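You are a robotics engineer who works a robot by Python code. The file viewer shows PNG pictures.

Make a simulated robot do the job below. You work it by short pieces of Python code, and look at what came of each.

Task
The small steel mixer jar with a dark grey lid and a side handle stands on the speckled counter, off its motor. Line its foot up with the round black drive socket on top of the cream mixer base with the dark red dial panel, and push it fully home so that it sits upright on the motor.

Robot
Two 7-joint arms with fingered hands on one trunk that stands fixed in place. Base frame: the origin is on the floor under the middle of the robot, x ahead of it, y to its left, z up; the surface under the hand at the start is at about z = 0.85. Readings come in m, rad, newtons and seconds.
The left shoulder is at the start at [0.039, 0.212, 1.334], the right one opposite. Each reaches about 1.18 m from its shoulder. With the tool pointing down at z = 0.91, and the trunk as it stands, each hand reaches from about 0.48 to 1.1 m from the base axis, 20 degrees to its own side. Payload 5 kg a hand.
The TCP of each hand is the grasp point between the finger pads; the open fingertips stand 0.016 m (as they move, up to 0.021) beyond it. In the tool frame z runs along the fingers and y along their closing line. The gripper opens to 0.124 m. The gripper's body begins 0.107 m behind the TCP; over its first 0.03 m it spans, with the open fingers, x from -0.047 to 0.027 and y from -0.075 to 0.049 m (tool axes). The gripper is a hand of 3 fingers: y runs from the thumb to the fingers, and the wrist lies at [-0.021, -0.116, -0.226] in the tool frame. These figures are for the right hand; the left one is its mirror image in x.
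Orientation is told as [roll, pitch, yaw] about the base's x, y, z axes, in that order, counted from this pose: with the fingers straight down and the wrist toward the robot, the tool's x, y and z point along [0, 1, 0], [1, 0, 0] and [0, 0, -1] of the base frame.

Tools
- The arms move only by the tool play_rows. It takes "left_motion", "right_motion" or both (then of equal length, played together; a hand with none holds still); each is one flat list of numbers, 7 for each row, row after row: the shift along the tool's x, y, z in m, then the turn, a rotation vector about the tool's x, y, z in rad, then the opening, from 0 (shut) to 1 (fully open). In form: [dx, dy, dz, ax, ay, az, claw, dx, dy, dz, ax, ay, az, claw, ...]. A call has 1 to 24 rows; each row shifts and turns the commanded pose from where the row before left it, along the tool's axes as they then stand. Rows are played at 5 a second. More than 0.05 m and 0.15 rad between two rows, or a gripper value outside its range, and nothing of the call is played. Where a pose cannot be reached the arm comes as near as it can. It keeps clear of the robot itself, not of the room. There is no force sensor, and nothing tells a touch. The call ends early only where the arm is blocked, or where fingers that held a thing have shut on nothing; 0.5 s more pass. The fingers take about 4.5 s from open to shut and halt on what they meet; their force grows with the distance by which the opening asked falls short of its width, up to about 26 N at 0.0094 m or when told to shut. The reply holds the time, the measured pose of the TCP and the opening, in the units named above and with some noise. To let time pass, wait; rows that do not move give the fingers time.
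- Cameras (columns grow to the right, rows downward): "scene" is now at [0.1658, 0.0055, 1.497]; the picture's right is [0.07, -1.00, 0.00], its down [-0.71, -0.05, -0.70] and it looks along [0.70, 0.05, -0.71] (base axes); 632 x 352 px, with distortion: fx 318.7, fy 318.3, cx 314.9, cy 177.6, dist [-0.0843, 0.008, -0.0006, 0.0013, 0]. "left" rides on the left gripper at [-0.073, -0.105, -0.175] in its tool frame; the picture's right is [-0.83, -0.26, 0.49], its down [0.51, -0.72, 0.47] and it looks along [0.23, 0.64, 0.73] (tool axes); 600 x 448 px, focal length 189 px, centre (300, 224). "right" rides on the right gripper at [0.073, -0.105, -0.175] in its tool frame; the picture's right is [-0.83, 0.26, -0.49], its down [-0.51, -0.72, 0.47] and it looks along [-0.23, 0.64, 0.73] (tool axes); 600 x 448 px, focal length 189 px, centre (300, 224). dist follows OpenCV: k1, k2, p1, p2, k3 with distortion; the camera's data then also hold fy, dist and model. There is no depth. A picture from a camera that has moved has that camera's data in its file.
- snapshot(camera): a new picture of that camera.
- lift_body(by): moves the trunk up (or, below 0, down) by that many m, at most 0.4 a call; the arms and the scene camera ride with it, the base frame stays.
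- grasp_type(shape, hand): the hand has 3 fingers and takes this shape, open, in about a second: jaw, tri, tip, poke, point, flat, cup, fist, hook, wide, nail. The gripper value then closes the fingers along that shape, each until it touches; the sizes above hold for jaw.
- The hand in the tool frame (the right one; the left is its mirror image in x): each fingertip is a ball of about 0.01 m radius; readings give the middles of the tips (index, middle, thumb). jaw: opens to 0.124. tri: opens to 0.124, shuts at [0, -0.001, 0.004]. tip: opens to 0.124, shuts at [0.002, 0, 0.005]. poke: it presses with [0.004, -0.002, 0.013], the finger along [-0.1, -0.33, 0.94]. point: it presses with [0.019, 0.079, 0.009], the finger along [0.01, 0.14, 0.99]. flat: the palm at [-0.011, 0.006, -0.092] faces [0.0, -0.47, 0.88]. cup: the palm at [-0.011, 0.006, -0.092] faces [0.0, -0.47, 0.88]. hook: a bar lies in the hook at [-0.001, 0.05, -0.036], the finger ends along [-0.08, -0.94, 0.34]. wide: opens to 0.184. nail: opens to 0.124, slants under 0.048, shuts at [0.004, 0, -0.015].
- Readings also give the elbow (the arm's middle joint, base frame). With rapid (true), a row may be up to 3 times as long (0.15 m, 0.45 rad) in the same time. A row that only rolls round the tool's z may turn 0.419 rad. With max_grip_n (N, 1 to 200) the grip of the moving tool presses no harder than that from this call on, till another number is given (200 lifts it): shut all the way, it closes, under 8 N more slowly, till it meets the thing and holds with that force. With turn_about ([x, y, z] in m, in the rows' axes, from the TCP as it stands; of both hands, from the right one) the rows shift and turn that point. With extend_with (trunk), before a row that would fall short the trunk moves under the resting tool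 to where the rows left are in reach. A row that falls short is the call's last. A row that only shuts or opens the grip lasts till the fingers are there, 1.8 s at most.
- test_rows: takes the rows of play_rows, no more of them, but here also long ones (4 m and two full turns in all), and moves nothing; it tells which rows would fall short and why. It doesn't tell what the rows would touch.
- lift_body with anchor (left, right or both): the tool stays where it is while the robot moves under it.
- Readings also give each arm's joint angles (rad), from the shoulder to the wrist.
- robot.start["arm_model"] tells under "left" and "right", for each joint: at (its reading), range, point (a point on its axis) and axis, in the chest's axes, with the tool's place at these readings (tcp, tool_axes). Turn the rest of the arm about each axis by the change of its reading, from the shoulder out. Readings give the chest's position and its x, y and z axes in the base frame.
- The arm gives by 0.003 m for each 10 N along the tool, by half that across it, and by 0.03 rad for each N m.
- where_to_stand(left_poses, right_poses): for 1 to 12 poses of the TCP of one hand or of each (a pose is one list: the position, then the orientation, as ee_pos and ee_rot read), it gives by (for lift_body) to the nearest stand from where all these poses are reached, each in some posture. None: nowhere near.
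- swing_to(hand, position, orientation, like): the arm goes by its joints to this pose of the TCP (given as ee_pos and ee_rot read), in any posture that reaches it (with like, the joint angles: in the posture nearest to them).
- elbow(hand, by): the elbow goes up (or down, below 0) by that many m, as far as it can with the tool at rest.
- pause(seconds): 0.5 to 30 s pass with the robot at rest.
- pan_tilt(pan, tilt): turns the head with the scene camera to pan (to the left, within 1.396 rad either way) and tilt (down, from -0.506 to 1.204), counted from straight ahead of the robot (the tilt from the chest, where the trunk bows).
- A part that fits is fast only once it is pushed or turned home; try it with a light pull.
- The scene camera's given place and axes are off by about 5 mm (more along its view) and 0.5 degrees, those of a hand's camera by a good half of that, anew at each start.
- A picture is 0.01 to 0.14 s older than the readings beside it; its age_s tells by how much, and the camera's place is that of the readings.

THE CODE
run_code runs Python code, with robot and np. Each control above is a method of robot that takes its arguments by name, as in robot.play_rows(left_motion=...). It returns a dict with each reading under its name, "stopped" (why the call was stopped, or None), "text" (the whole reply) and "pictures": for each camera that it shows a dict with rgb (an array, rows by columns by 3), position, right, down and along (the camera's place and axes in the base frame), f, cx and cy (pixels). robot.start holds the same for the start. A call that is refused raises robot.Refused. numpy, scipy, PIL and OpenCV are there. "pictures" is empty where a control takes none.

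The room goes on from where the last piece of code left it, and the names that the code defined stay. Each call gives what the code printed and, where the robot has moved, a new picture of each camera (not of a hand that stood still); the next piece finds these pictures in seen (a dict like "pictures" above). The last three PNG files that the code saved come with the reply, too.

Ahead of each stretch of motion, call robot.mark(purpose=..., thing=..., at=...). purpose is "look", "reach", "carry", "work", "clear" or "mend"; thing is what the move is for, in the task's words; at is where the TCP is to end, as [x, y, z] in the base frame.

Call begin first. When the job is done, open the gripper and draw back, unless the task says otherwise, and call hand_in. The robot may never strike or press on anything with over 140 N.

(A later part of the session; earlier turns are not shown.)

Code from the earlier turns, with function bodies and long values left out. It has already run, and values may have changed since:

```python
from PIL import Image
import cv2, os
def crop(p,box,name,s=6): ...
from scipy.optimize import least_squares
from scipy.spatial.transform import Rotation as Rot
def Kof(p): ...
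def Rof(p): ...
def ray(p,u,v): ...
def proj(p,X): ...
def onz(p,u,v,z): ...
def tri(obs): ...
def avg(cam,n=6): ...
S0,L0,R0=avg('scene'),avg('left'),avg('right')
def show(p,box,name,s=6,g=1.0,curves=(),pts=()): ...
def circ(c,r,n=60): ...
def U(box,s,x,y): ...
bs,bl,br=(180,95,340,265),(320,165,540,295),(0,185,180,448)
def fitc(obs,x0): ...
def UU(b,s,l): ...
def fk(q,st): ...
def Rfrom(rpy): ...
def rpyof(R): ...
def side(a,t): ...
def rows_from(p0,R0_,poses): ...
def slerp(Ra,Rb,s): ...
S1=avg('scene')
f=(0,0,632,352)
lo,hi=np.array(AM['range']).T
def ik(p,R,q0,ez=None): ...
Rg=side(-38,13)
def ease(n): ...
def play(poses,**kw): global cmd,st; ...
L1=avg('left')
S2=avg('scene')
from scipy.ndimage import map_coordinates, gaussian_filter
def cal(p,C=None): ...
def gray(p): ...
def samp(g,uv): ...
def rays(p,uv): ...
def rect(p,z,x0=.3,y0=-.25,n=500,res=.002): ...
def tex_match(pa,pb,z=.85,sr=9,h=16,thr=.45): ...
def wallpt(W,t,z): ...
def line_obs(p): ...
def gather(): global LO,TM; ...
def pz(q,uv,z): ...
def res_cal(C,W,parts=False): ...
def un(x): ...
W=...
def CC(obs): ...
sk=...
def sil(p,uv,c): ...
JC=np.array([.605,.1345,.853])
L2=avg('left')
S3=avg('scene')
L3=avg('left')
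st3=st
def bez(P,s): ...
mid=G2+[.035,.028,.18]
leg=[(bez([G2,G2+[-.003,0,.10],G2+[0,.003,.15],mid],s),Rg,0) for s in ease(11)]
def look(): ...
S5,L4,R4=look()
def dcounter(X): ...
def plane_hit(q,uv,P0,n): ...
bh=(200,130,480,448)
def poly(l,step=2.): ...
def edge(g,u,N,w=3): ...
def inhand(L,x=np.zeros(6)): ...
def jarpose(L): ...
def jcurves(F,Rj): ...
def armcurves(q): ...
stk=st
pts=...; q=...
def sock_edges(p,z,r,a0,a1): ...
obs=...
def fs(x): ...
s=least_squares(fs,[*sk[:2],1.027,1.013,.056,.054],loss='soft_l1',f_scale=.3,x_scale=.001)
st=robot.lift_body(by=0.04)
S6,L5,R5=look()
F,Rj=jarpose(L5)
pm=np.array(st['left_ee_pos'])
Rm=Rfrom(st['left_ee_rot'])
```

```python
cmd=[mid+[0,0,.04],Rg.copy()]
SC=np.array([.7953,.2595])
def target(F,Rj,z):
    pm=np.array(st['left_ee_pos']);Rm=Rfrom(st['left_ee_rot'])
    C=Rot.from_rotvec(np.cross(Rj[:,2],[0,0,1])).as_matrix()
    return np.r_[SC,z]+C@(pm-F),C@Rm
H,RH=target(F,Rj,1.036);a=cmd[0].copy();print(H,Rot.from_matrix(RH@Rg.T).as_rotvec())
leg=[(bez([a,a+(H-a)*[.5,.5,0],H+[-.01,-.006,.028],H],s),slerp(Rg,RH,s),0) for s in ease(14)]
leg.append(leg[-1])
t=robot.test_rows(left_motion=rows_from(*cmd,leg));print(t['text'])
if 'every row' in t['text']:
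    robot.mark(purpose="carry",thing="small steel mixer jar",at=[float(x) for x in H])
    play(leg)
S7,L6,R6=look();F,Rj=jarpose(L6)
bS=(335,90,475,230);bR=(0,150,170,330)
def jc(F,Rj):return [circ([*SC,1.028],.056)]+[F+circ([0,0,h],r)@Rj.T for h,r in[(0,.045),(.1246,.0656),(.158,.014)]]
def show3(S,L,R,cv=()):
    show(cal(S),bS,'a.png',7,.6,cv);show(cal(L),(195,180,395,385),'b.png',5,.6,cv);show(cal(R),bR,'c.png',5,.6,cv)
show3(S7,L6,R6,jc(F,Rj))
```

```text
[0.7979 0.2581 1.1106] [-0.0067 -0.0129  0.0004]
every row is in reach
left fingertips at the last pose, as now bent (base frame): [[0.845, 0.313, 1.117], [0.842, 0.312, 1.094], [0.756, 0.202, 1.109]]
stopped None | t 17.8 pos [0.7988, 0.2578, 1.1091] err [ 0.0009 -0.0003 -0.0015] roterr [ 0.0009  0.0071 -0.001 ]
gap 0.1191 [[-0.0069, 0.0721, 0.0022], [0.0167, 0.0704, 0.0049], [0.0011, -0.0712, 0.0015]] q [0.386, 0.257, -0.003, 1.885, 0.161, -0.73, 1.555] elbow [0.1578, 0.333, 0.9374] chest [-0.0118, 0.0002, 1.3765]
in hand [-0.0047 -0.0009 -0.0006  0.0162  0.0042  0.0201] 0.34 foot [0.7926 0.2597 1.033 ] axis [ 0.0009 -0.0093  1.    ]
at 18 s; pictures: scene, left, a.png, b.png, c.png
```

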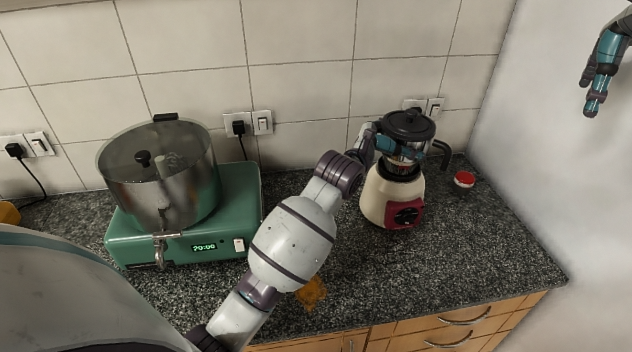

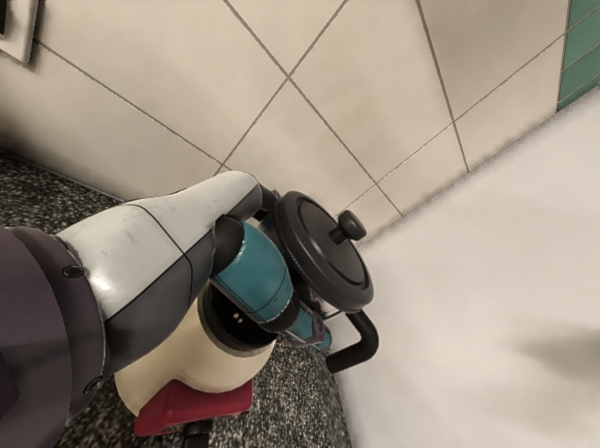

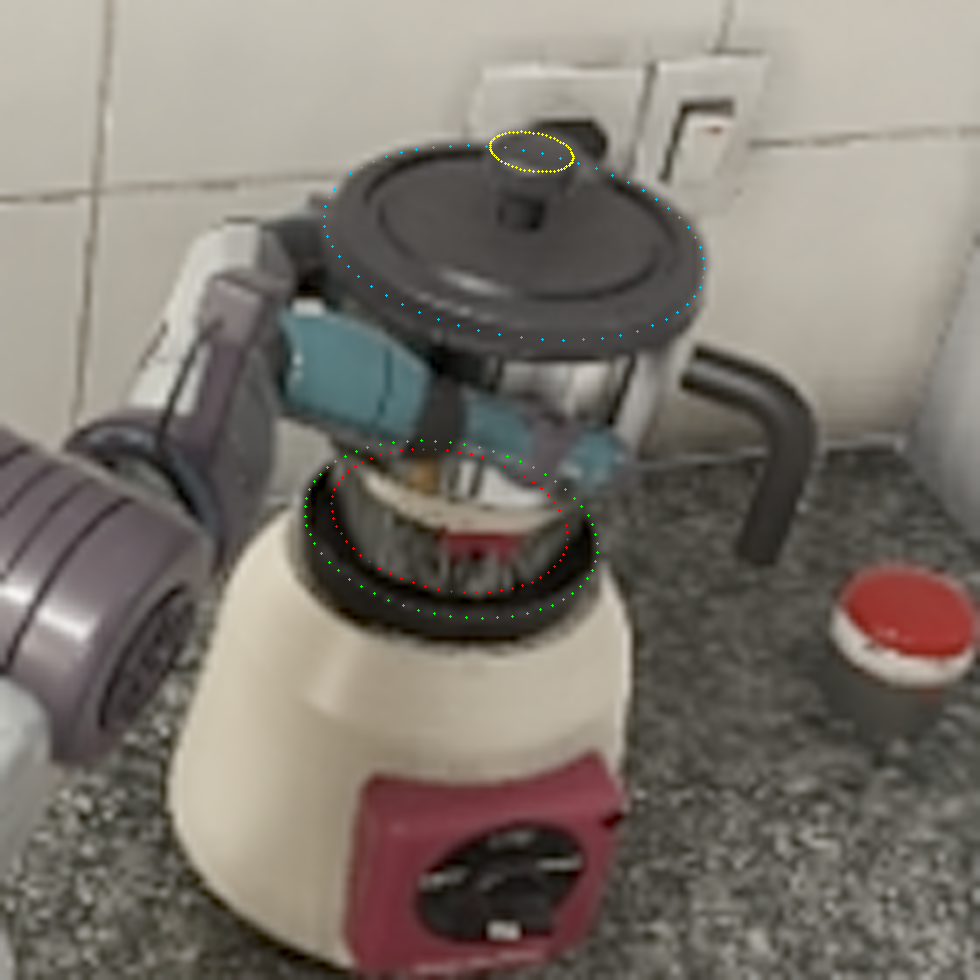

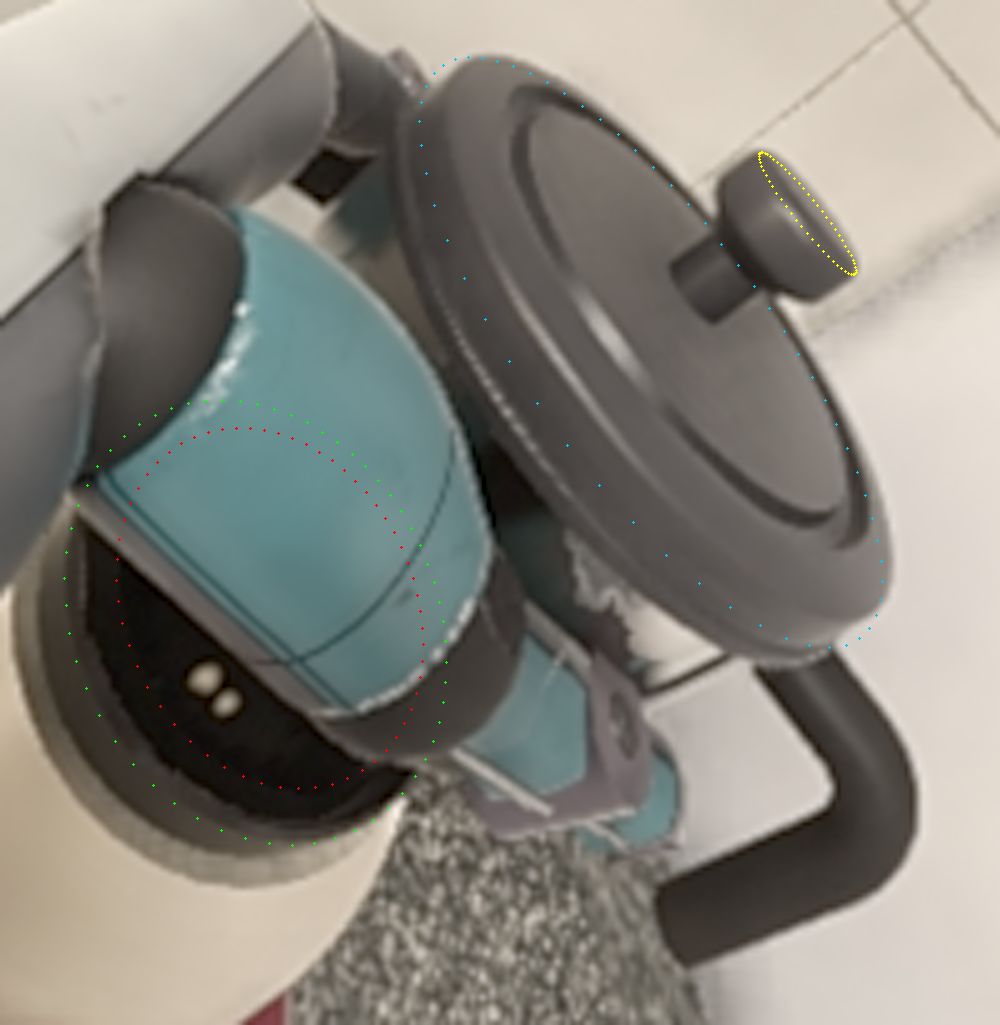

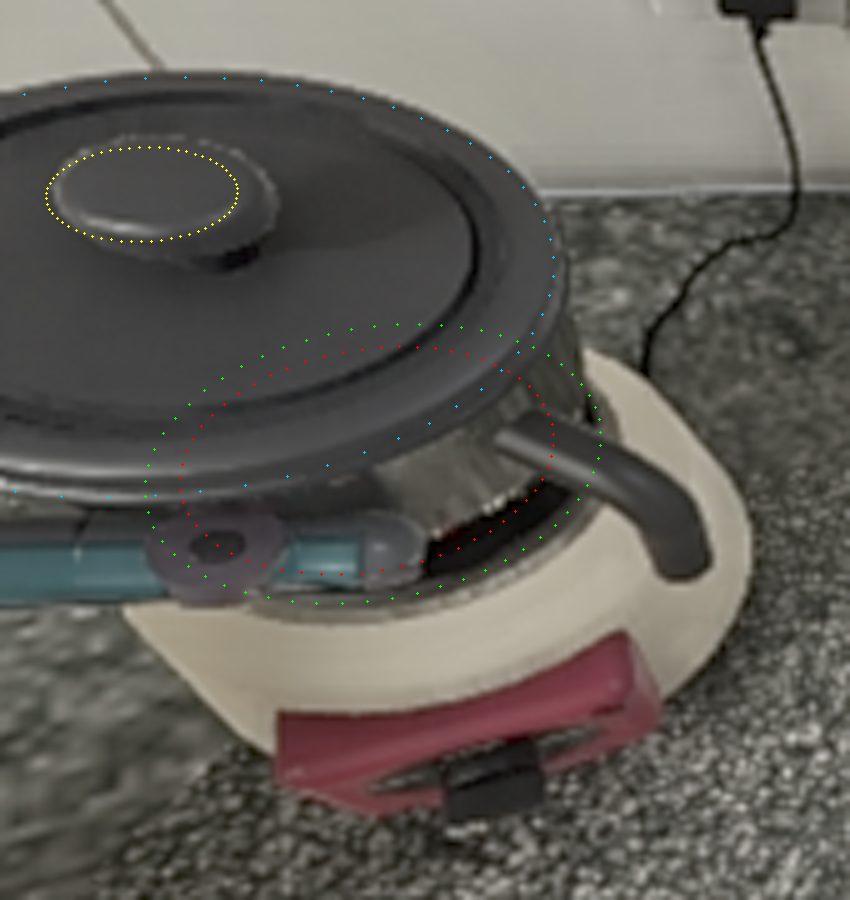

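```python
for z in(1.004,1.008,1.012,1.016):
    print(z,[np.hypot(*(pz(cal(p),uv,z)[:,:2]-SC).T).round(4) for p,uv in[(R0,UU(br,4,[(102,220),(140,150),(220,105),(320,95),(410,115),(448,160)])),(S0,UU(bs,6,[(190,205),(240,158),(310,143),(380,158)]))]])
bL=(195,180,395,385)
for z in(1.026,1.028,1.03):print('inner rim L6',z,np.hypot(*(pz(cal(L6),UU(bL,5,[(84,560),(88,640),(125,715),(190,785),(290,823),(370,803)]),z)[:,:2]-SC).T))
print('base ring L6',np.hypot(*(pz(cal(L6),UU(bL,5,[(38,600),(50,690),(110,790),(190,845),(260,858),(330,845)]),1.013)[:,:2]-SC).T))
# groove of the lid as a dark line, in all cameras, at rest and now
def groove(p,c,r,a0,a1):
    q=cal(p);g=gray(p);b=np.arctan2(*(c[:2]-q['position'][:2])[::-1]);t=b+np.radians(np.linspace(a0,a1,25));D=np.c_[np.cos(t),np.sin(t),0*t]
    X=c+r*D;uv=proj(q,X);T=proj(q,X+.001*np.c_[-D[:,1],D[:,0],0*t])-uv;N=T[:,::-1]*[1,-1];N/=np.linalg.norm(N,axis=1)[:,None];o=np.arange(-2.5,2.51,.1)
    ue=np.array([u+n*o[samp(g,u+o[:,None]*n).argmin()] for u,n in zip(uv,N)]);m=(uv[:,0]>3)&(uv[:,1]<g.shape[0]-4)
    return q,ue[m],N[m],D[m]
def fitg(ps,c):
    x=np.r_[c,.051]
    for i in range(2):
        ob=[groove(p,x[:3],x[3],-85,85) for p in ps]
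        s=least_squares(lambda x:np.concatenate([((proj(q,x[:3]+x[3]*D)-uv)*N).sum(1) for q,uv,N,D in ob]),x,loss='soft_l1',f_scale=.3,x_scale=.001);x=s.x
    return x,np.median(abs(s.fun))
print(fitg([S3,L2,L1,S0],JC+[0,0,.129]));print(fitg([S7,L6,R6],np.array([.795,.259,1.163])),fitg([S7,L6],np.array([.795,.259,1.163])))
show(R0,(5,195,130,275),'a.png',8,.35)
```

```text
1.004 [array([0.0545, 0.0579, 0.0608, 0.0585, 0.0565, 0.0506]), array([0.0561, 0.0659, 0.0654, 0.0586])]
1.008 [array([0.053 , 0.0554, 0.0579, 0.056 , 0.0551, 0.0505]), array([0.0524, 0.0602, 0.0595, 0.0542])]
1.012 [array([0.0515, 0.0529, 0.0551, 0.0536, 0.0537, 0.0505]), array([0.0492, 0.0545, 0.0537, 0.0502])]
1.016 [array([0.0501, 0.0504, 0.0523, 0.0512, 0.0525, 0.0505]), array([0.0464, 0.0488, 0.0478, 0.0466])]
inner rim L6 1.026 [0.0509 0.0512 0.05   0.0502 0.0513 0.0529]
inner rim L6 1.028 [0.0519 0.0525 0.0514 0.0514 0.0519 0.0528]
inner rim L6 1.03 [0.0529 0.0537 0.0528 0.0526 0.0526 0.0527]
base ring L6 [0.0543 0.0539 0.0534 0.0536 0.0542 0.0563]
(array([0.6034, 0.1344, 0.9826, 0.053 ]), np.float64(0.28015965257194453))
(array([0.7916, 0.2589, 1.1622, 0.0534]), np.float64(0.2376198846402903)) (array([0.793 , 0.2584, 1.1619, 0.0532]), np.float64(0.17954476617721105))
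at 18 s; pictures: a.png
```

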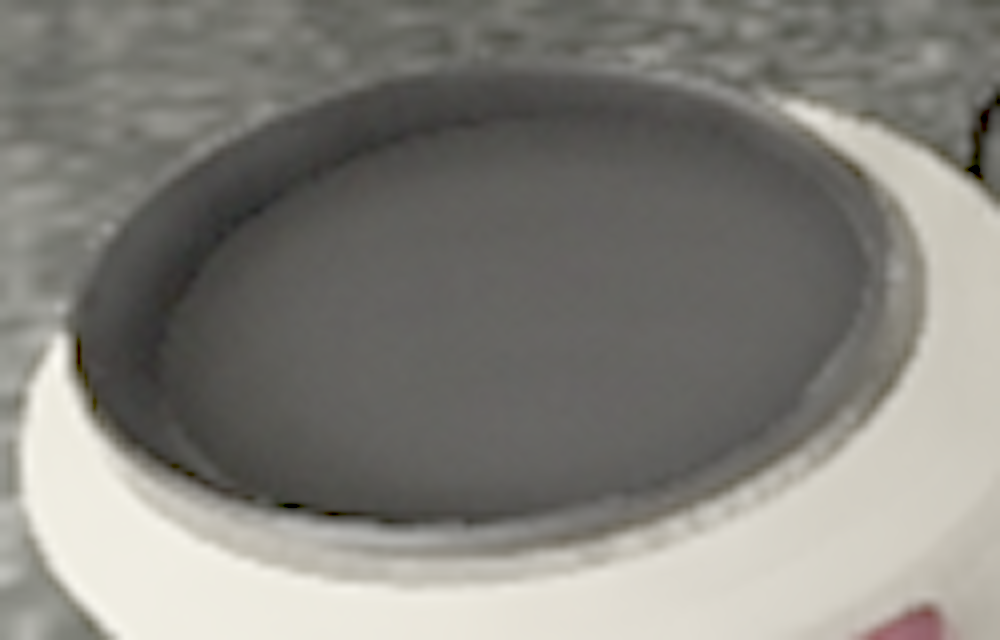

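```python
Pz=np.array([H[0]+.002,H[1]-.0004,1.0846])
robot.mark(purpose="work",thing="push the mixer jar home in the drive socket",at=[float(x) for x in Pz])
zs=[1.108,1.104,1.100,1.096,1.093,1.090,1.088,1.086,1.0846,1.0846,1.0846]
play([(np.r_[Pz[:2],z],RH,0) for z in zs])
S8,L7,R7=look();F,Rj=jarpose(L7)
print(fitg([S8,L7,R7],F+[0,0,.129]),fitg([S8,L7],F+[0,0,.129]))
show3(S8,L7,R7,[circ([*SC,1.028],.056)])
```

```text
stopped None | t 20.0 pos [0.7992, 0.2592, 1.0874] err [-0.0007  0.0015  0.0028] roterr [ 0.0075 -0.0056 -0.005 ]
gap 0.1191 [[-0.0094, 0.072, 0.0017], [0.0154, 0.0698, 0.0048], [-0.0021, -0.0718, 0.0018]] q [0.368, 0.262, -0.012, 1.854, 0.154, -0.665, 1.557] elbow [0.1448, 0.3368, 0.9346] chest [-0.0125, -0.0006, 1.3773]
in hand [-0.0043 -0.0013  0.0017  0.0016 -0.0036  0.0084] 0.23 foot [0.794  0.2592 1.0161] axis [-0.0197 -0.0018  0.9998]
(array([0.7908, 0.2588, 1.1465, 0.0515]), np.float64(0.23027896437028478)) (array([0.7916, 0.2583, 1.1463, 0.0514]), np.float64(0.13745255341916096))
at 20 s; pictures: scene, left, a.png, b.png, c.png
```

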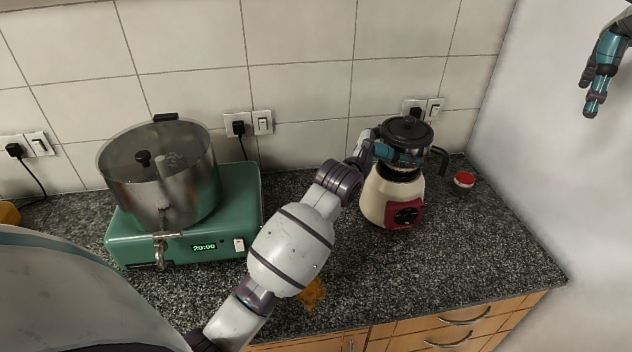

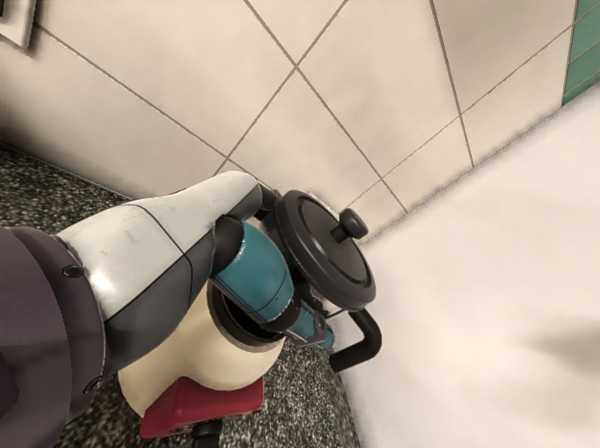

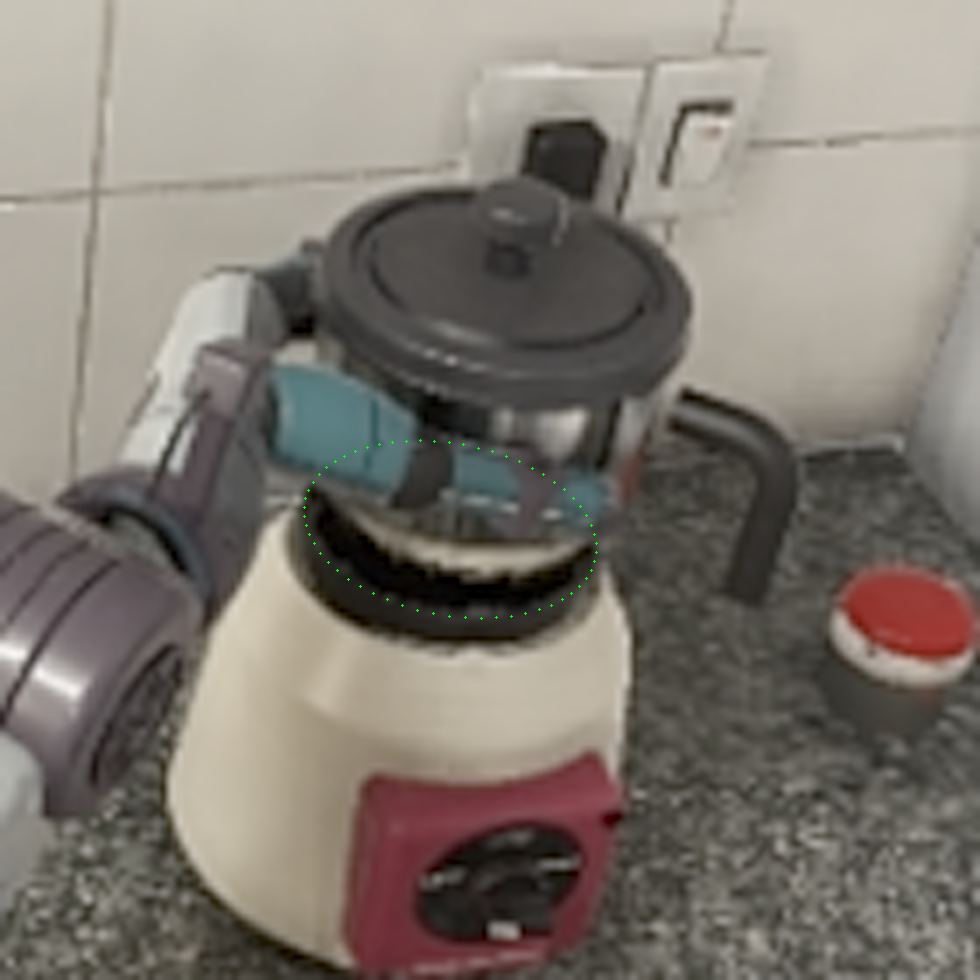

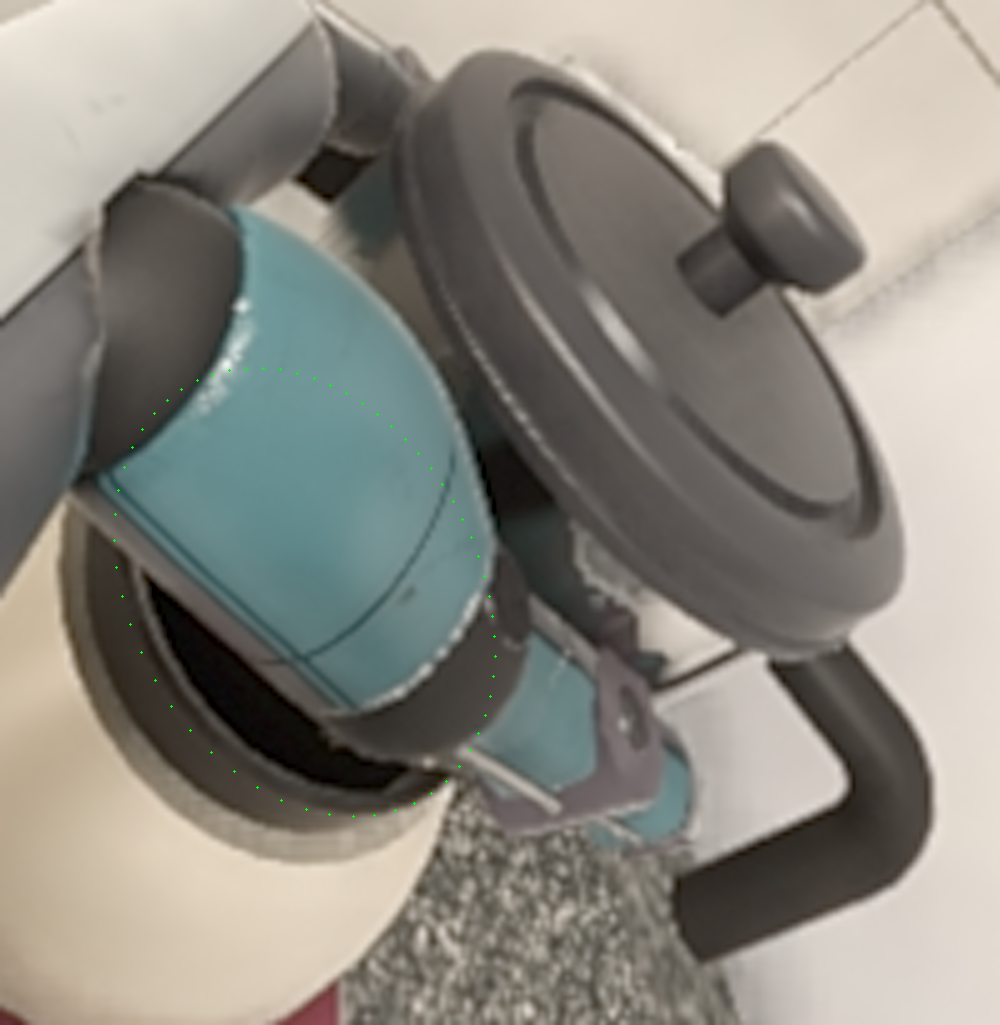

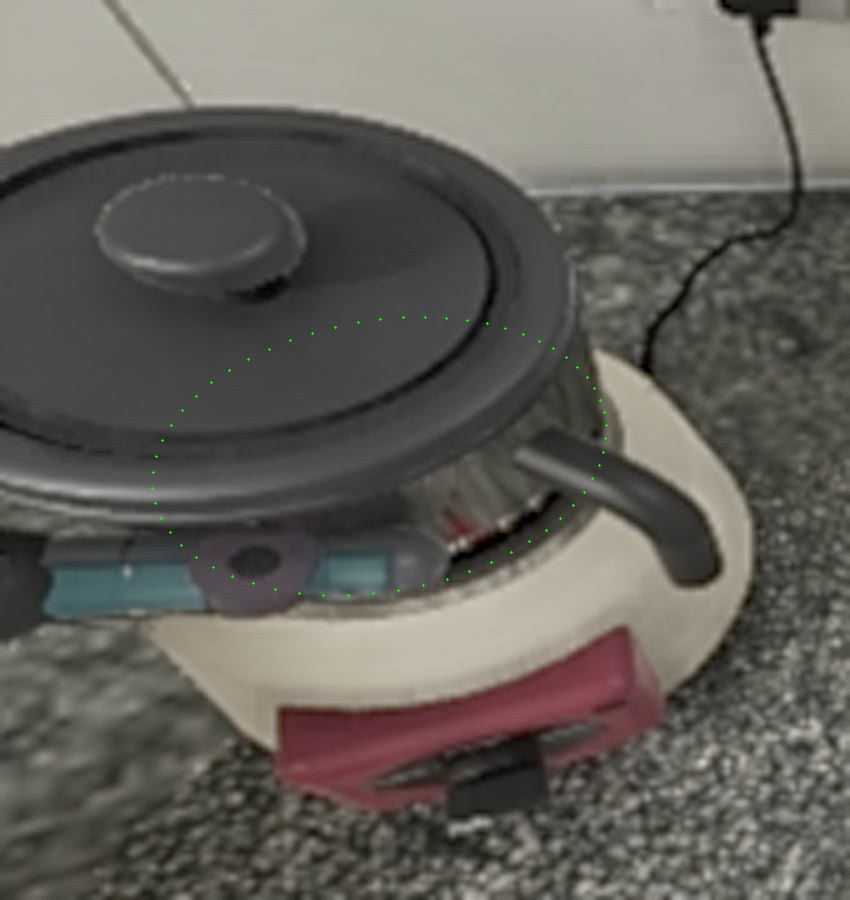

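```python
a=cmd[0].copy();P2=a+[.0018,-.0005,-.0045]
robot.mark(purpose="work",thing="push the mixer jar home in the drive socket",at=[float(x) for x in P2])
play([(a+(P2-a)*s,RH,0) for s in(.3,.6,.85,1,1,1)])
S9,L8,R8=look();F,Rj=jarpose(L8)
print(fitg([S9,L8,R8],F+[0,0,.129]),fitg([S9,L8],F+[0,0,.129]))
def shift(pa,pb,box):
    a=gray(pa)[box[1]:box[3],box[0]:box[2]].astype(np.float32);b=gray(pb).astype(np.float32)
    M=np.array([[1,0,box[0]],[0,1,box[1]]],np.float32)
    cc,M=cv2.findTransformECC(a,b,M,cv2.MOTION_TRANSLATION,(3,100,1e-6),None,1);return M[:,2]-box[:2],round(cc,3)
print('lid',shift(S8,S9,(388,122,436,147)),'handle',shift(S8,S9,(433,143,452,153)),'base',shift(S8,S9,(362,185,428,228)))
print('R lid',shift(R7,R8,(10,168,118,245)),'R base',shift(R7,R8,(50,272,140,315)))
show3(S9,L8,R8,[circ([*SC,1.028],.056)])
```

```text
stopped None | t 21.4 pos [0.7988, 0.2597, 1.0872] err [-0.0029  0.0025  0.0071] roterr [ 0.0053 -0.0052 -0.006 ]
gap 0.1201 [[-0.0097, 0.0721, 0.002], [0.0143, 0.0706, 0.0048], [-0.0021, -0.0718, 0.0018]] q [0.368, 0.262, -0.012, 1.85, 0.157, -0.661, 1.555] elbow [0.1448, 0.3368, 0.9346] chest [-0.013, -0.0005, 1.3772]
in hand [-0.003  -0.0013  0.0028  0.0031  0.0049 -0.0086] 0.25 foot [0.7953 0.2594 1.0138] axis [-0.0101 -0.0039  0.9999]
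(array([0.7926, 0.2593, 1.1437, 0.0523]), np.float64(0.264054389634905)) (array([0.7956, 0.2587, 1.1429, 0.0528]), np.float64(0.11713353043925535))
lid (array([0.0715, 0.0648]), 0.998) handle (array([ 0.011 , -0.0187]), 0.999) base (array([0.0201, 0.0019]), 0.999)
R lid (array([0.4658, 0.1901]), 0.997) R base (array([ 0.1953, -0.0408]), 0.998)
at 21 s; pictures: scene, a.png, b.png, c.png
```

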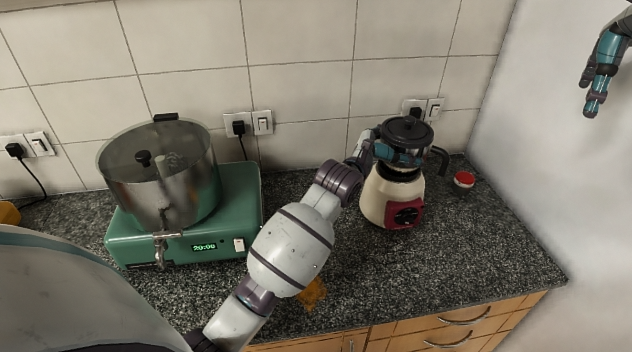

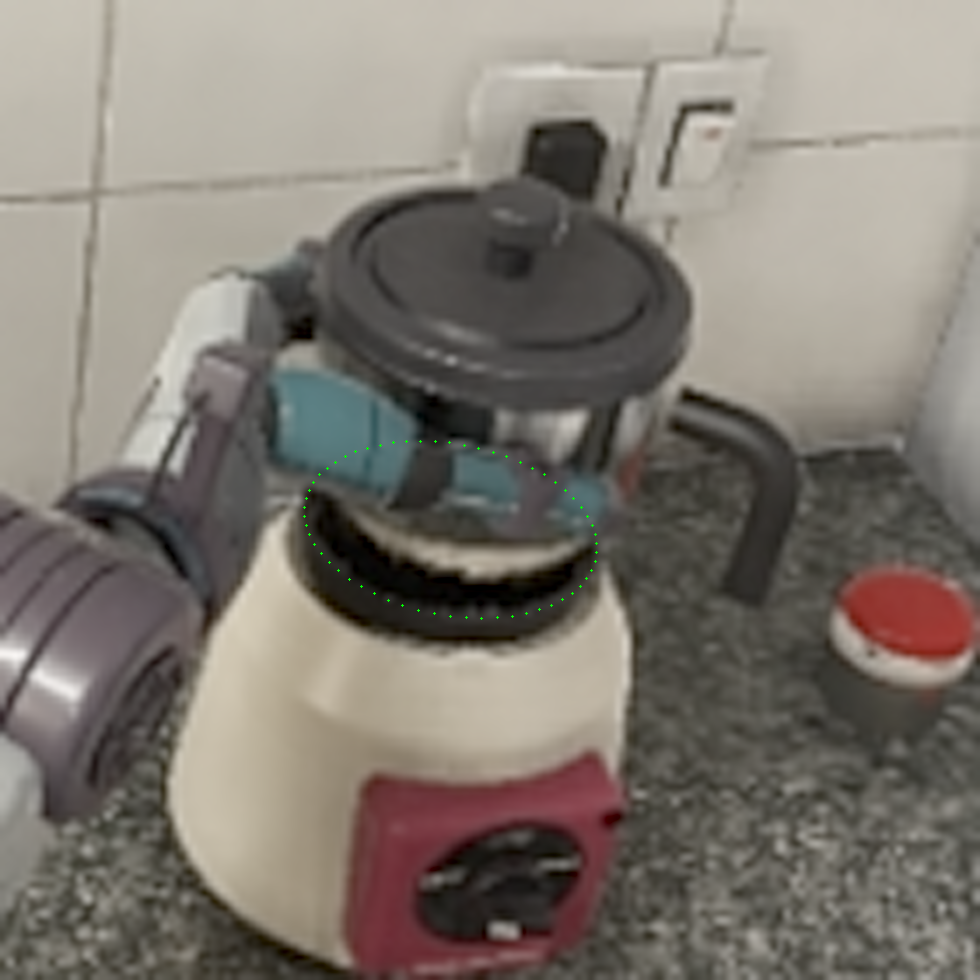

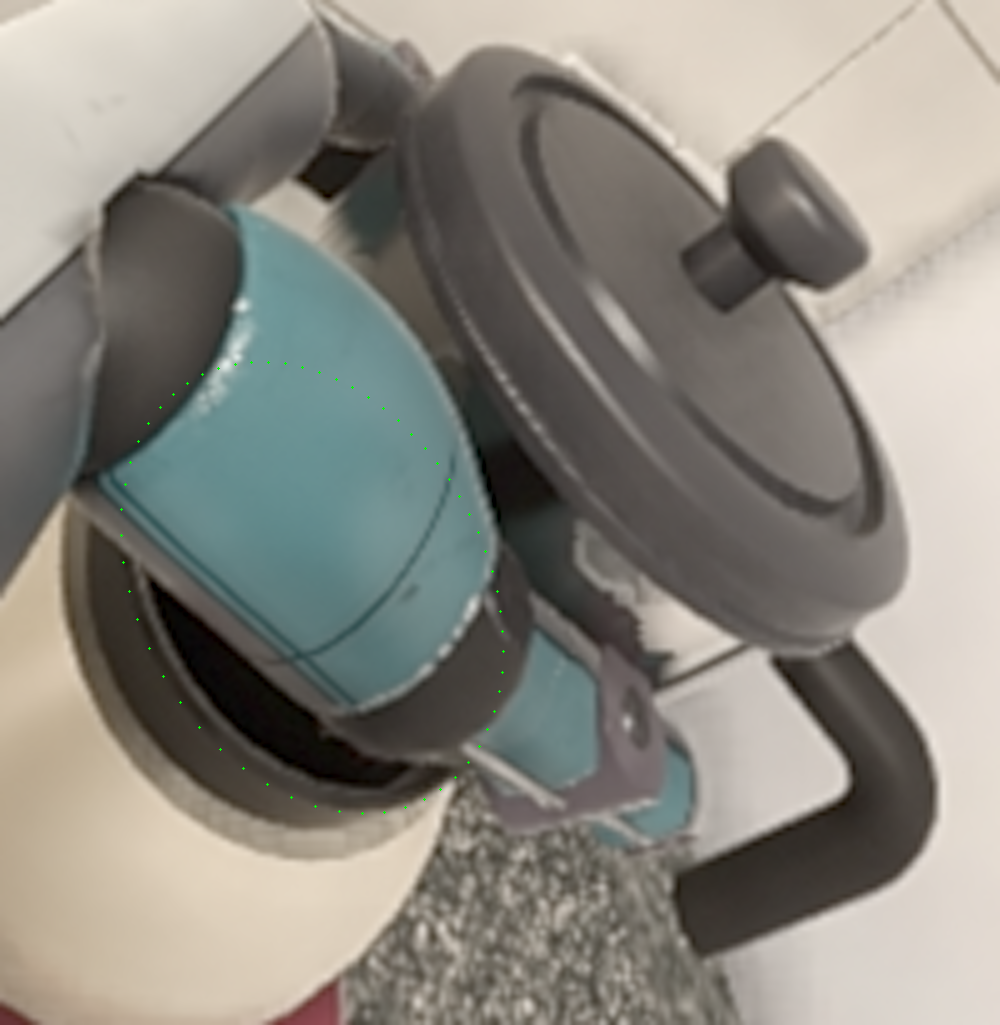

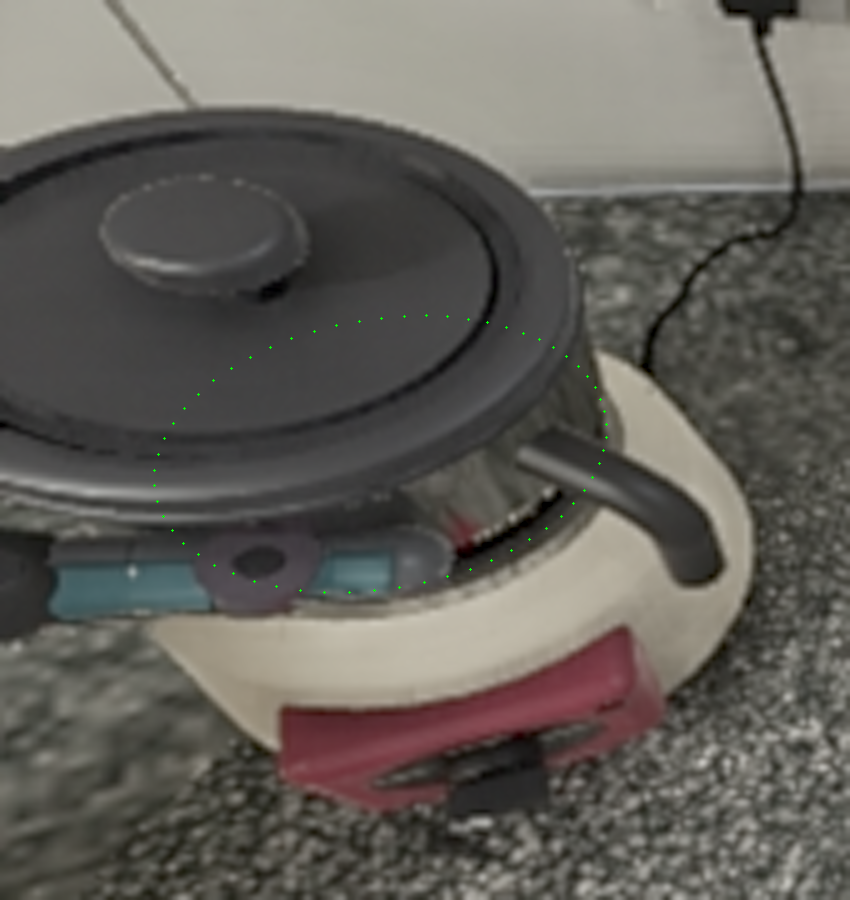

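```python
a=cmd[0].copy();P3=np.array([.7995,.2585,1.0935])
robot.mark(purpose="work",thing="light pull to check that the mixer jar is home",at=[float(x) for x in P3])
play([(a+(P3-a)*s,RH,0) for s in(.25,.55,.8,.93,1,1)])
S10,L9,R9=look();F,Rj=jarpose(L9)
def cmp(Sa,Sb,Ra,Rb):
    print('lid',shift(Sa,Sb,(388,122,436,147)),'handle',shift(Sa,Sb,(433,143,452,153)),'base',shift(Sa,Sb,(362,185,428,228)),'counter',shift(Sa,Sb,(440,200,500,270)))
    print('R lid',shift(Ra,Rb,(10,168,118,245)),'R base',shift(Ra,Rb,(50,272,140,315)),'R counter',shift(Ra,Rb,(155,240,220,320)))
cmp(S9,S10,R8,R9)
for n,L in[('closed',L3),('lifted',L4),('hover',L6),('press',L7),('press2',L8),('pull',L9)]:print(n,shift(L6,L,(295,215,370,290)))
show3(S10,L9,R9)
```

```text
stopped None | t 23.5 pos [0.7982, 0.2593, 1.093] err [-0.0013  0.0008 -0.0005] roterr [ 0.0038  0.0011 -0.003 ]
gap 0.1192 [[-0.008, 0.0722, 0.0022], [0.016, 0.0699, 0.0043], [0.0021, -0.0709, 0.0022]] q [0.372, 0.258, -0.007, 1.868, 0.157, -0.686, 1.557] elbow [0.1493, 0.3322, 0.9307] chest [-0.0114, 0.0004, 1.378]
in hand [-0.005  -0.0007 -0.0005  0.0361  0.0084  0.031 ] 0.3 foot [0.7918 0.2627 1.0168] axis [-0.0016 -0.0315  0.9995]
lid (array([ 0.332 , -0.6704]), 0.961) handle (array([-0.3177, -0.1358]), 0.995) base (array([-0.0131,  0.0529]), 0.998) counter (array([0.1486, 0.0494]), 0.972)
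R lid (array([-1.2351,  0.2494]), 0.984) R base (array([-0.5254,  1.074 ]), 0.992) R counter (array([-0.3873,  0.8021]), 0.882)
closed (array([-0.18  , -2.1485]), 0.917)
lifted (array([-0.3517, -1.5374]), 0.972)
hover (array([0., 0.]), 1.0)
press (array([ 1.6937, -1.4808]), 0.987)
press2 (array([ 2.492 , -2.2371]), 0.991)
pull (array([0.7059, 0.9638]), 0.965)
at 23 s; pictures: scene, left, a.png, b.png, c.png
```

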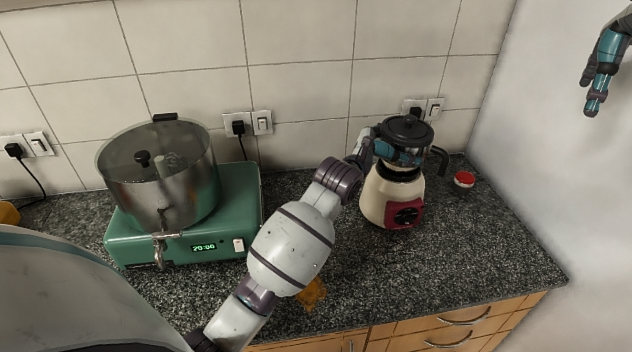

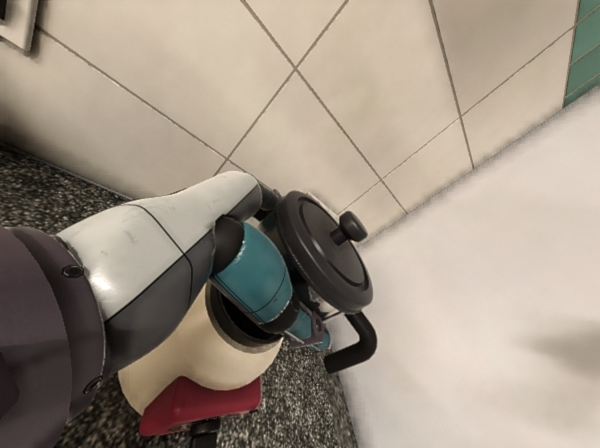

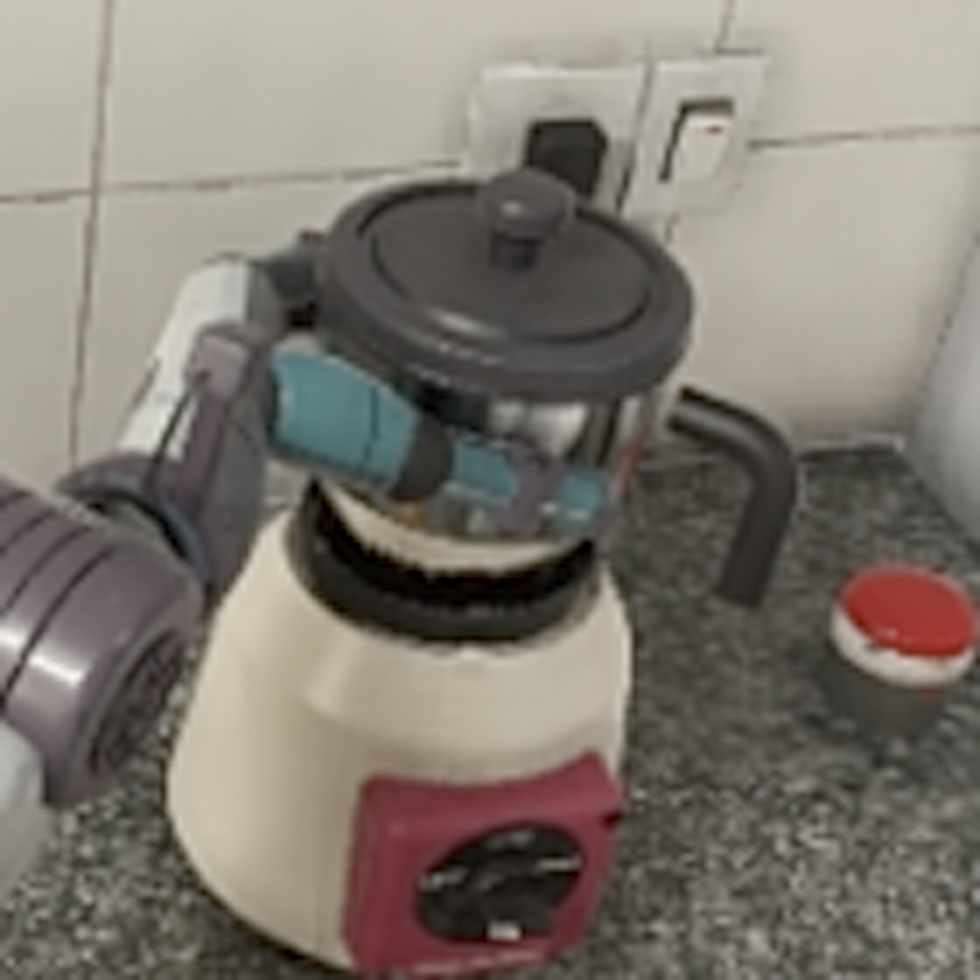

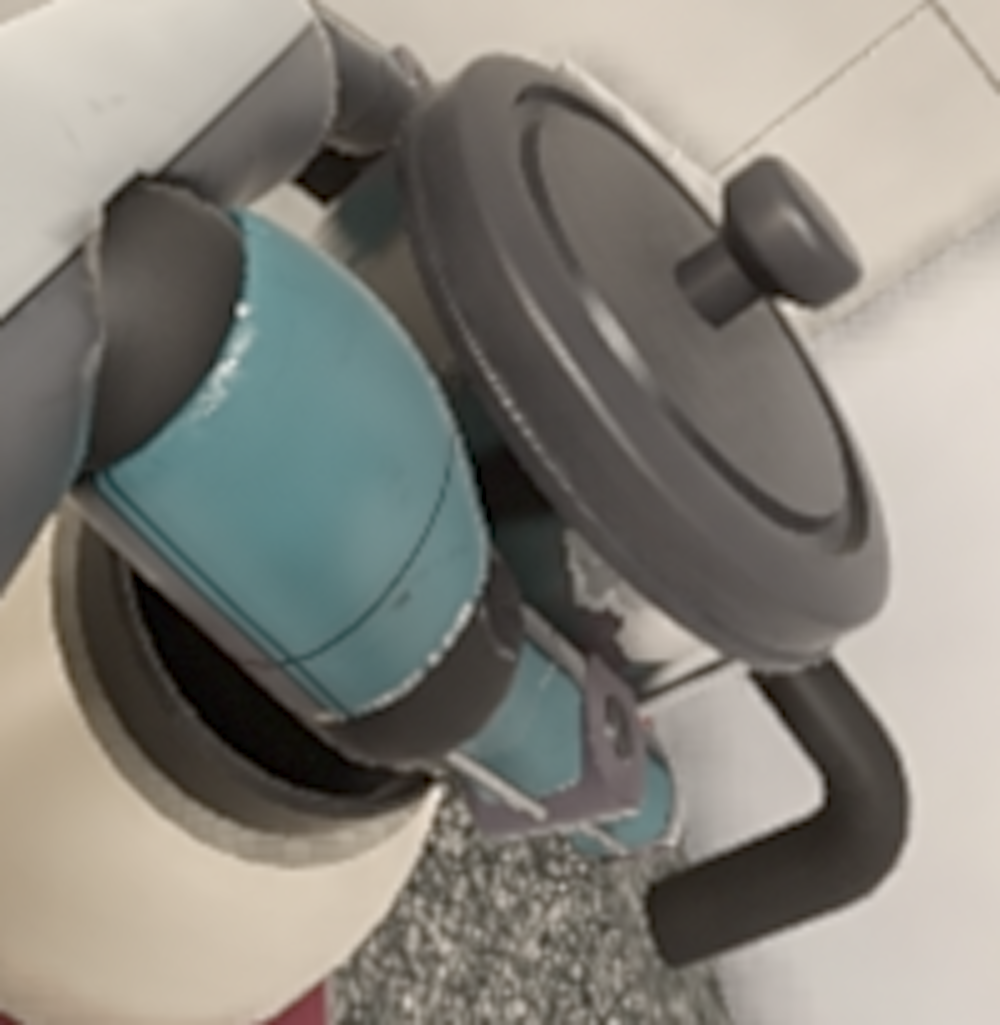

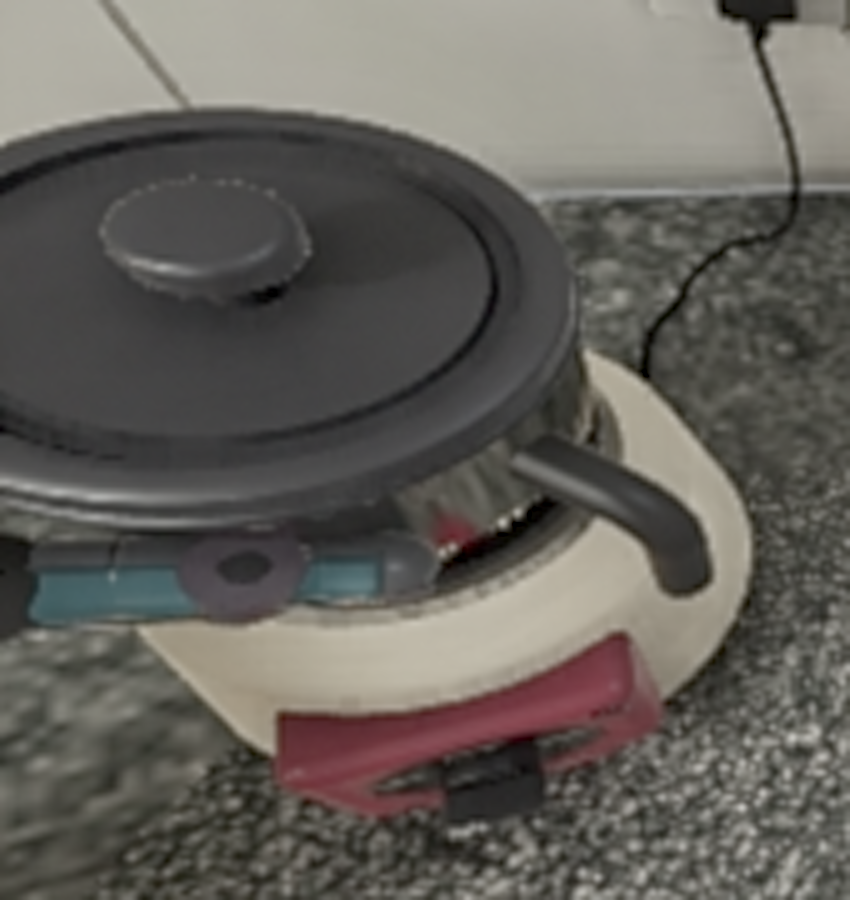

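```python
def polymask(shape,polys):
    m=np.zeros(shape,np.uint8)
    for P_ in polys:cv2.fillPoly(m,[np.round(np.array(P_)).astype(np.int32)],1)
    v,u=np.nonzero(m);return np.c_[u,v].astype(float)
def hp(p):
    g=np.log(gray(p)+15);return gaussian_filter(g,1.0)-gaussian_filter(g,3.5)
def movecam(q,c):
    q=dict(q);q['position']=q['position']+c[:3];q['right'],q['down'],q['along']=Rot.from_rotvec(c[3:]).apply(Rof(q));return q
def lin(g,uv):return map_coordinates(g,[uv[:,1],uv[:,0]],order=1,mode='nearest')
def cone_hit(q,uv):
    o,d=rays(q,uv);t=np.arange(.08,1.1,.0005);X=o+d[:,None,:]*t[None,:,None]
    r=np.interp(X[...,2],[.853,.86,.984,1.0125,1.013,1.028,1.0281],[.09,.095,.079,.0625,.055,.055,0],left=9,right=0)
    i=(np.hypot(X[...,0]-SC[0],X[...,1]-SC[1])<r).argmax(1);return X[np.arange(len(i)),i]
F0=np.array([.7945,.2593,1.016])
def regions(S,L,R):
    out=[]
    for p,b,s,lid,knob,han,base in[
     (S,bS,7,[[(330,240),(400,185),(470,175),(465,270),(560,275),(590,215),(660,240),(705,300),(690,360),(600,385),(480,375),(360,320)]],[[(475,175),(520,165),(520,190),(565,215),(555,245),(480,240)]],[[(700,385),(790,425),(810,490),(780,610),(715,605),(745,470),(680,435)]],[[(240,600),(295,540),(340,615),(470,625),(600,580),(645,650),(635,900),(480,975),(300,950),(200,780)]]),
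     (L,bL,5,[[(430,90),(480,35),(540,50),(560,80),(700,210),(660,270),(720,330),(800,310),(900,480),(920,570),(870,630),(800,650),(720,620),(560,490),(440,300),(415,170)]],[[(725,170),(770,125),(830,170),(880,250),(830,300),(770,290),(725,320),(672,262)]],[[(790,680),(860,660),(945,770),(930,870),(720,965),(690,950),(685,885),(830,800)]],[[(45,560),(115,545),(165,690),(300,790),(420,790),(420,830),(350,880),(220,850),(80,730)]]),
     (R,bR,5,[[(15,135),(220,95),(420,125),(560,215),(585,300),(520,400),(350,485),(150,505),(15,490),(15,310),(320,310),(320,165),(15,165)]],[[(92,225),(190,168),(300,200),(310,260),(200,295),(110,265)]],[[(525,440),(560,428),(690,490),(730,570),(690,595),(655,540),(540,475)]],[[(170,640),(330,625),(520,585),(600,530),(640,600),(740,620),(665,710),(560,780),(290,790)]])]:
        q=cal(p);sh=p['rgb'].shape[:2];pm_=lambda l:polymask(sh,[UU(b,s,x) for x in l])
        X=np.vstack([plane_hit(q,pm_(lid),F0+[0,0,.127],np.array([0,0,1.])),plane_hit(q,pm_(knob),F0+[0,0,.152],F0+[0,0,.152]-q['position']),plane_hit(q,pm_(han),F0,np.array([1.,0,0])) if p['cam']!='right' else plane_hit(q,pm_(han),F0+[0,0,.09],np.array([0,0,1.]))])
        out.append((q,hp(p),X,cone_hit(q,pm_(base))))
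    return out
REG=regions(S9,L8,R8)
def relpose(S,L,R,x0=None,use=(0,1,2)):
    qs=[];gs=[hp(p) for p in(S,L,R)]
    for (q,g0,X,B),p,g in zip(REG,(S,L,R),gs):
        v0=lin(g0,proj(q,B));q1=cal(p)
        s=least_squares(lambda c:np.r_[(lin(g,proj(movecam(q1,c),B))-v0)/.08,c[:3]/.002,c[3:]/.003],np.zeros(6)+1e-5,loss='soft_l1',x_scale=.001,diff_step=None);qs.append(movecam(q1,s.x))
    V0=[lin(g0,proj(q,X)) for q,g0,X,B in REG]
    fn=lambda x:np.concatenate([(lin(gs[i],proj(qs[i],Rot.from_rotvec(x[3:]).apply(REG[i][2]-F0)+F0+x[:3]))-V0[i])/.03 for i in use])
    s=least_squares(fn,np.zeros(6)+1e-5 if x0 is None else x0,loss='soft_l1',x_scale=[.001]*3+[.01]*3)
    print('foot shift mm',(s.x[:3]*1000).round(2),'rot',s.x[3:].round(4),'res',np.median(abs(s.fun)).round(2));return s.x
relpose(S8,L7,R7);relpose(S10,L9,R9,np.array([0,.002,.002,.02,0,0]));relpose(S7,L6,R6,np.array([0,0,.016,0,0,0]))
```

```text
foot shift mm [-0.69  0.08 -0.1 ] rot [-0.0015  0.0035  0.0022] res 0.21
foot shift mm [-3.2   3.24  2.96] rot [0.0278 0.0231 0.0115] res 0.35
foot shift mm [-3.91  0.24 20.78] rot [ 0.014   0.0241 -0.0017] res 0.38
at 23 s; pictures: none, as the robot has not moved
```

```python
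def regcam(p,refs):
    # refine one view against the counter texture and wall joints of the calibrated views
    ms=[(a,tex_match(a,p,z=W[2],sr=5)) for a in refs];ms=[m for m in ms if len(m[1])>3];l=line_obs(p);q0=cal(p)
    def fn(c):
        q=movecam(q0,c);r=[((pz(cal(a),m[:,:2],W[2])-pz(q,m[:,2:4],W[2]))[:,:2]/.001).ravel() for a,m in ms];o,d=rays(q,l[:,1:])
        for k in np.unique(l[:,0]).astype(int):
            X=wallpt(W,W[k],np.array([0,1.])) if k<7 else wallpt(W,np.array([0,1.]),W[k]);n=np.cross(X[0]-o,X[1]-o);n/=np.linalg.norm(n);r.append(d[l[:,0]==k]@n/.002)
        return np.concatenate(r+[c[:3]/.0015,c[3:]/.003])
    s=least_squares(fn,np.zeros(6),loss='soft_l1',x_scale=.001);print(p['cam'],[len(m) for a,m in ms],len(l),s.x,np.median(abs(s.fun)).round(2));return movecam(q0,s.x)
qR5,qR8,qS9,qL8=regcam(R5,[R0]),regcam(R8,[R0]),regcam(S9,[S1]),regcam(L8,[])
def upright(p,q,c,z0=.98,z1=1.19,w=.09,res=.0004):
    v=np.r_[c-q['position'][:2],0];v/=np.linalg.norm(v);e=np.array([v[1],-v[0],0]);a,z=np.meshgrid(np.arange(-w,w+1e-6,res),np.arange(z1,z0,-res))
    X=np.r_[c,0]+a[...,None]*e+z[...,None]*[0,0,1];uv=proj(q,X.reshape(-1,3)).reshape(*a.shape,2).astype(np.float32)
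    im=(255*np.clip(cv2.remap(p['f32'],uv[...,0],uv[...,1],cv2.INTER_CUBIC)/255,0,1)**.6).astype(np.uint8)
    for k,col in[(0,(0,255,0)),(.016,(255,255,0)),(.0565,(255,0,0)),(.068,(0,200,255))]:
        for sg in(-1,1):im[::6,int(round((w+sg*k)/res))]=col
    return im
Image.fromarray(np.hstack([upright(S9,qS9,SC),upright(L8,qL8,SC)])).resize((1350,788)).save('a.png')
Image.fromarray(np.hstack([upright(R5,qR5,SC,.9,1.26),upright(R8,qR8,SC,.9,1.26)])).resize((1200,1200)).save('b.png')
print(tri([(qS9,*U(bS,7,523,198)),(qL8,*U(bL,5,820,198)),(qR8,*U(bR,5,197,226))]))
print(tri([(cal(S3),*U((300,190),6,660,268)),(cal(L2),*U(bh,3,470,269)),(cal(R0),*U(br,4,116,846))]))
```

```text
right [111] 79 [ 0.0003 -0.0011  0.0003 -0.0002  0.0009 -0.0017] 0.21
right [103] 75 [ 0.0018 -0.0004  0.0004 -0.001   0.001  -0.0002] 0.15
scene [112] 208 [ 0.0003 -0.0001 -0.0007  0.0002 -0.0004 -0.0001] 0.12
left [] 101 [-0.0017 -0.0004  0.     -0.0017 -0.0014  0.0009] 0.17
(array([0.7946, 0.258 , 1.1718]), [0.0004, 0.0003, 0.0002])
(array([0.6045, 0.1342, 1.0115]), [0.0004, 0.0004, 0.0001])
at 23 s; pictures: a.png, b.png
```

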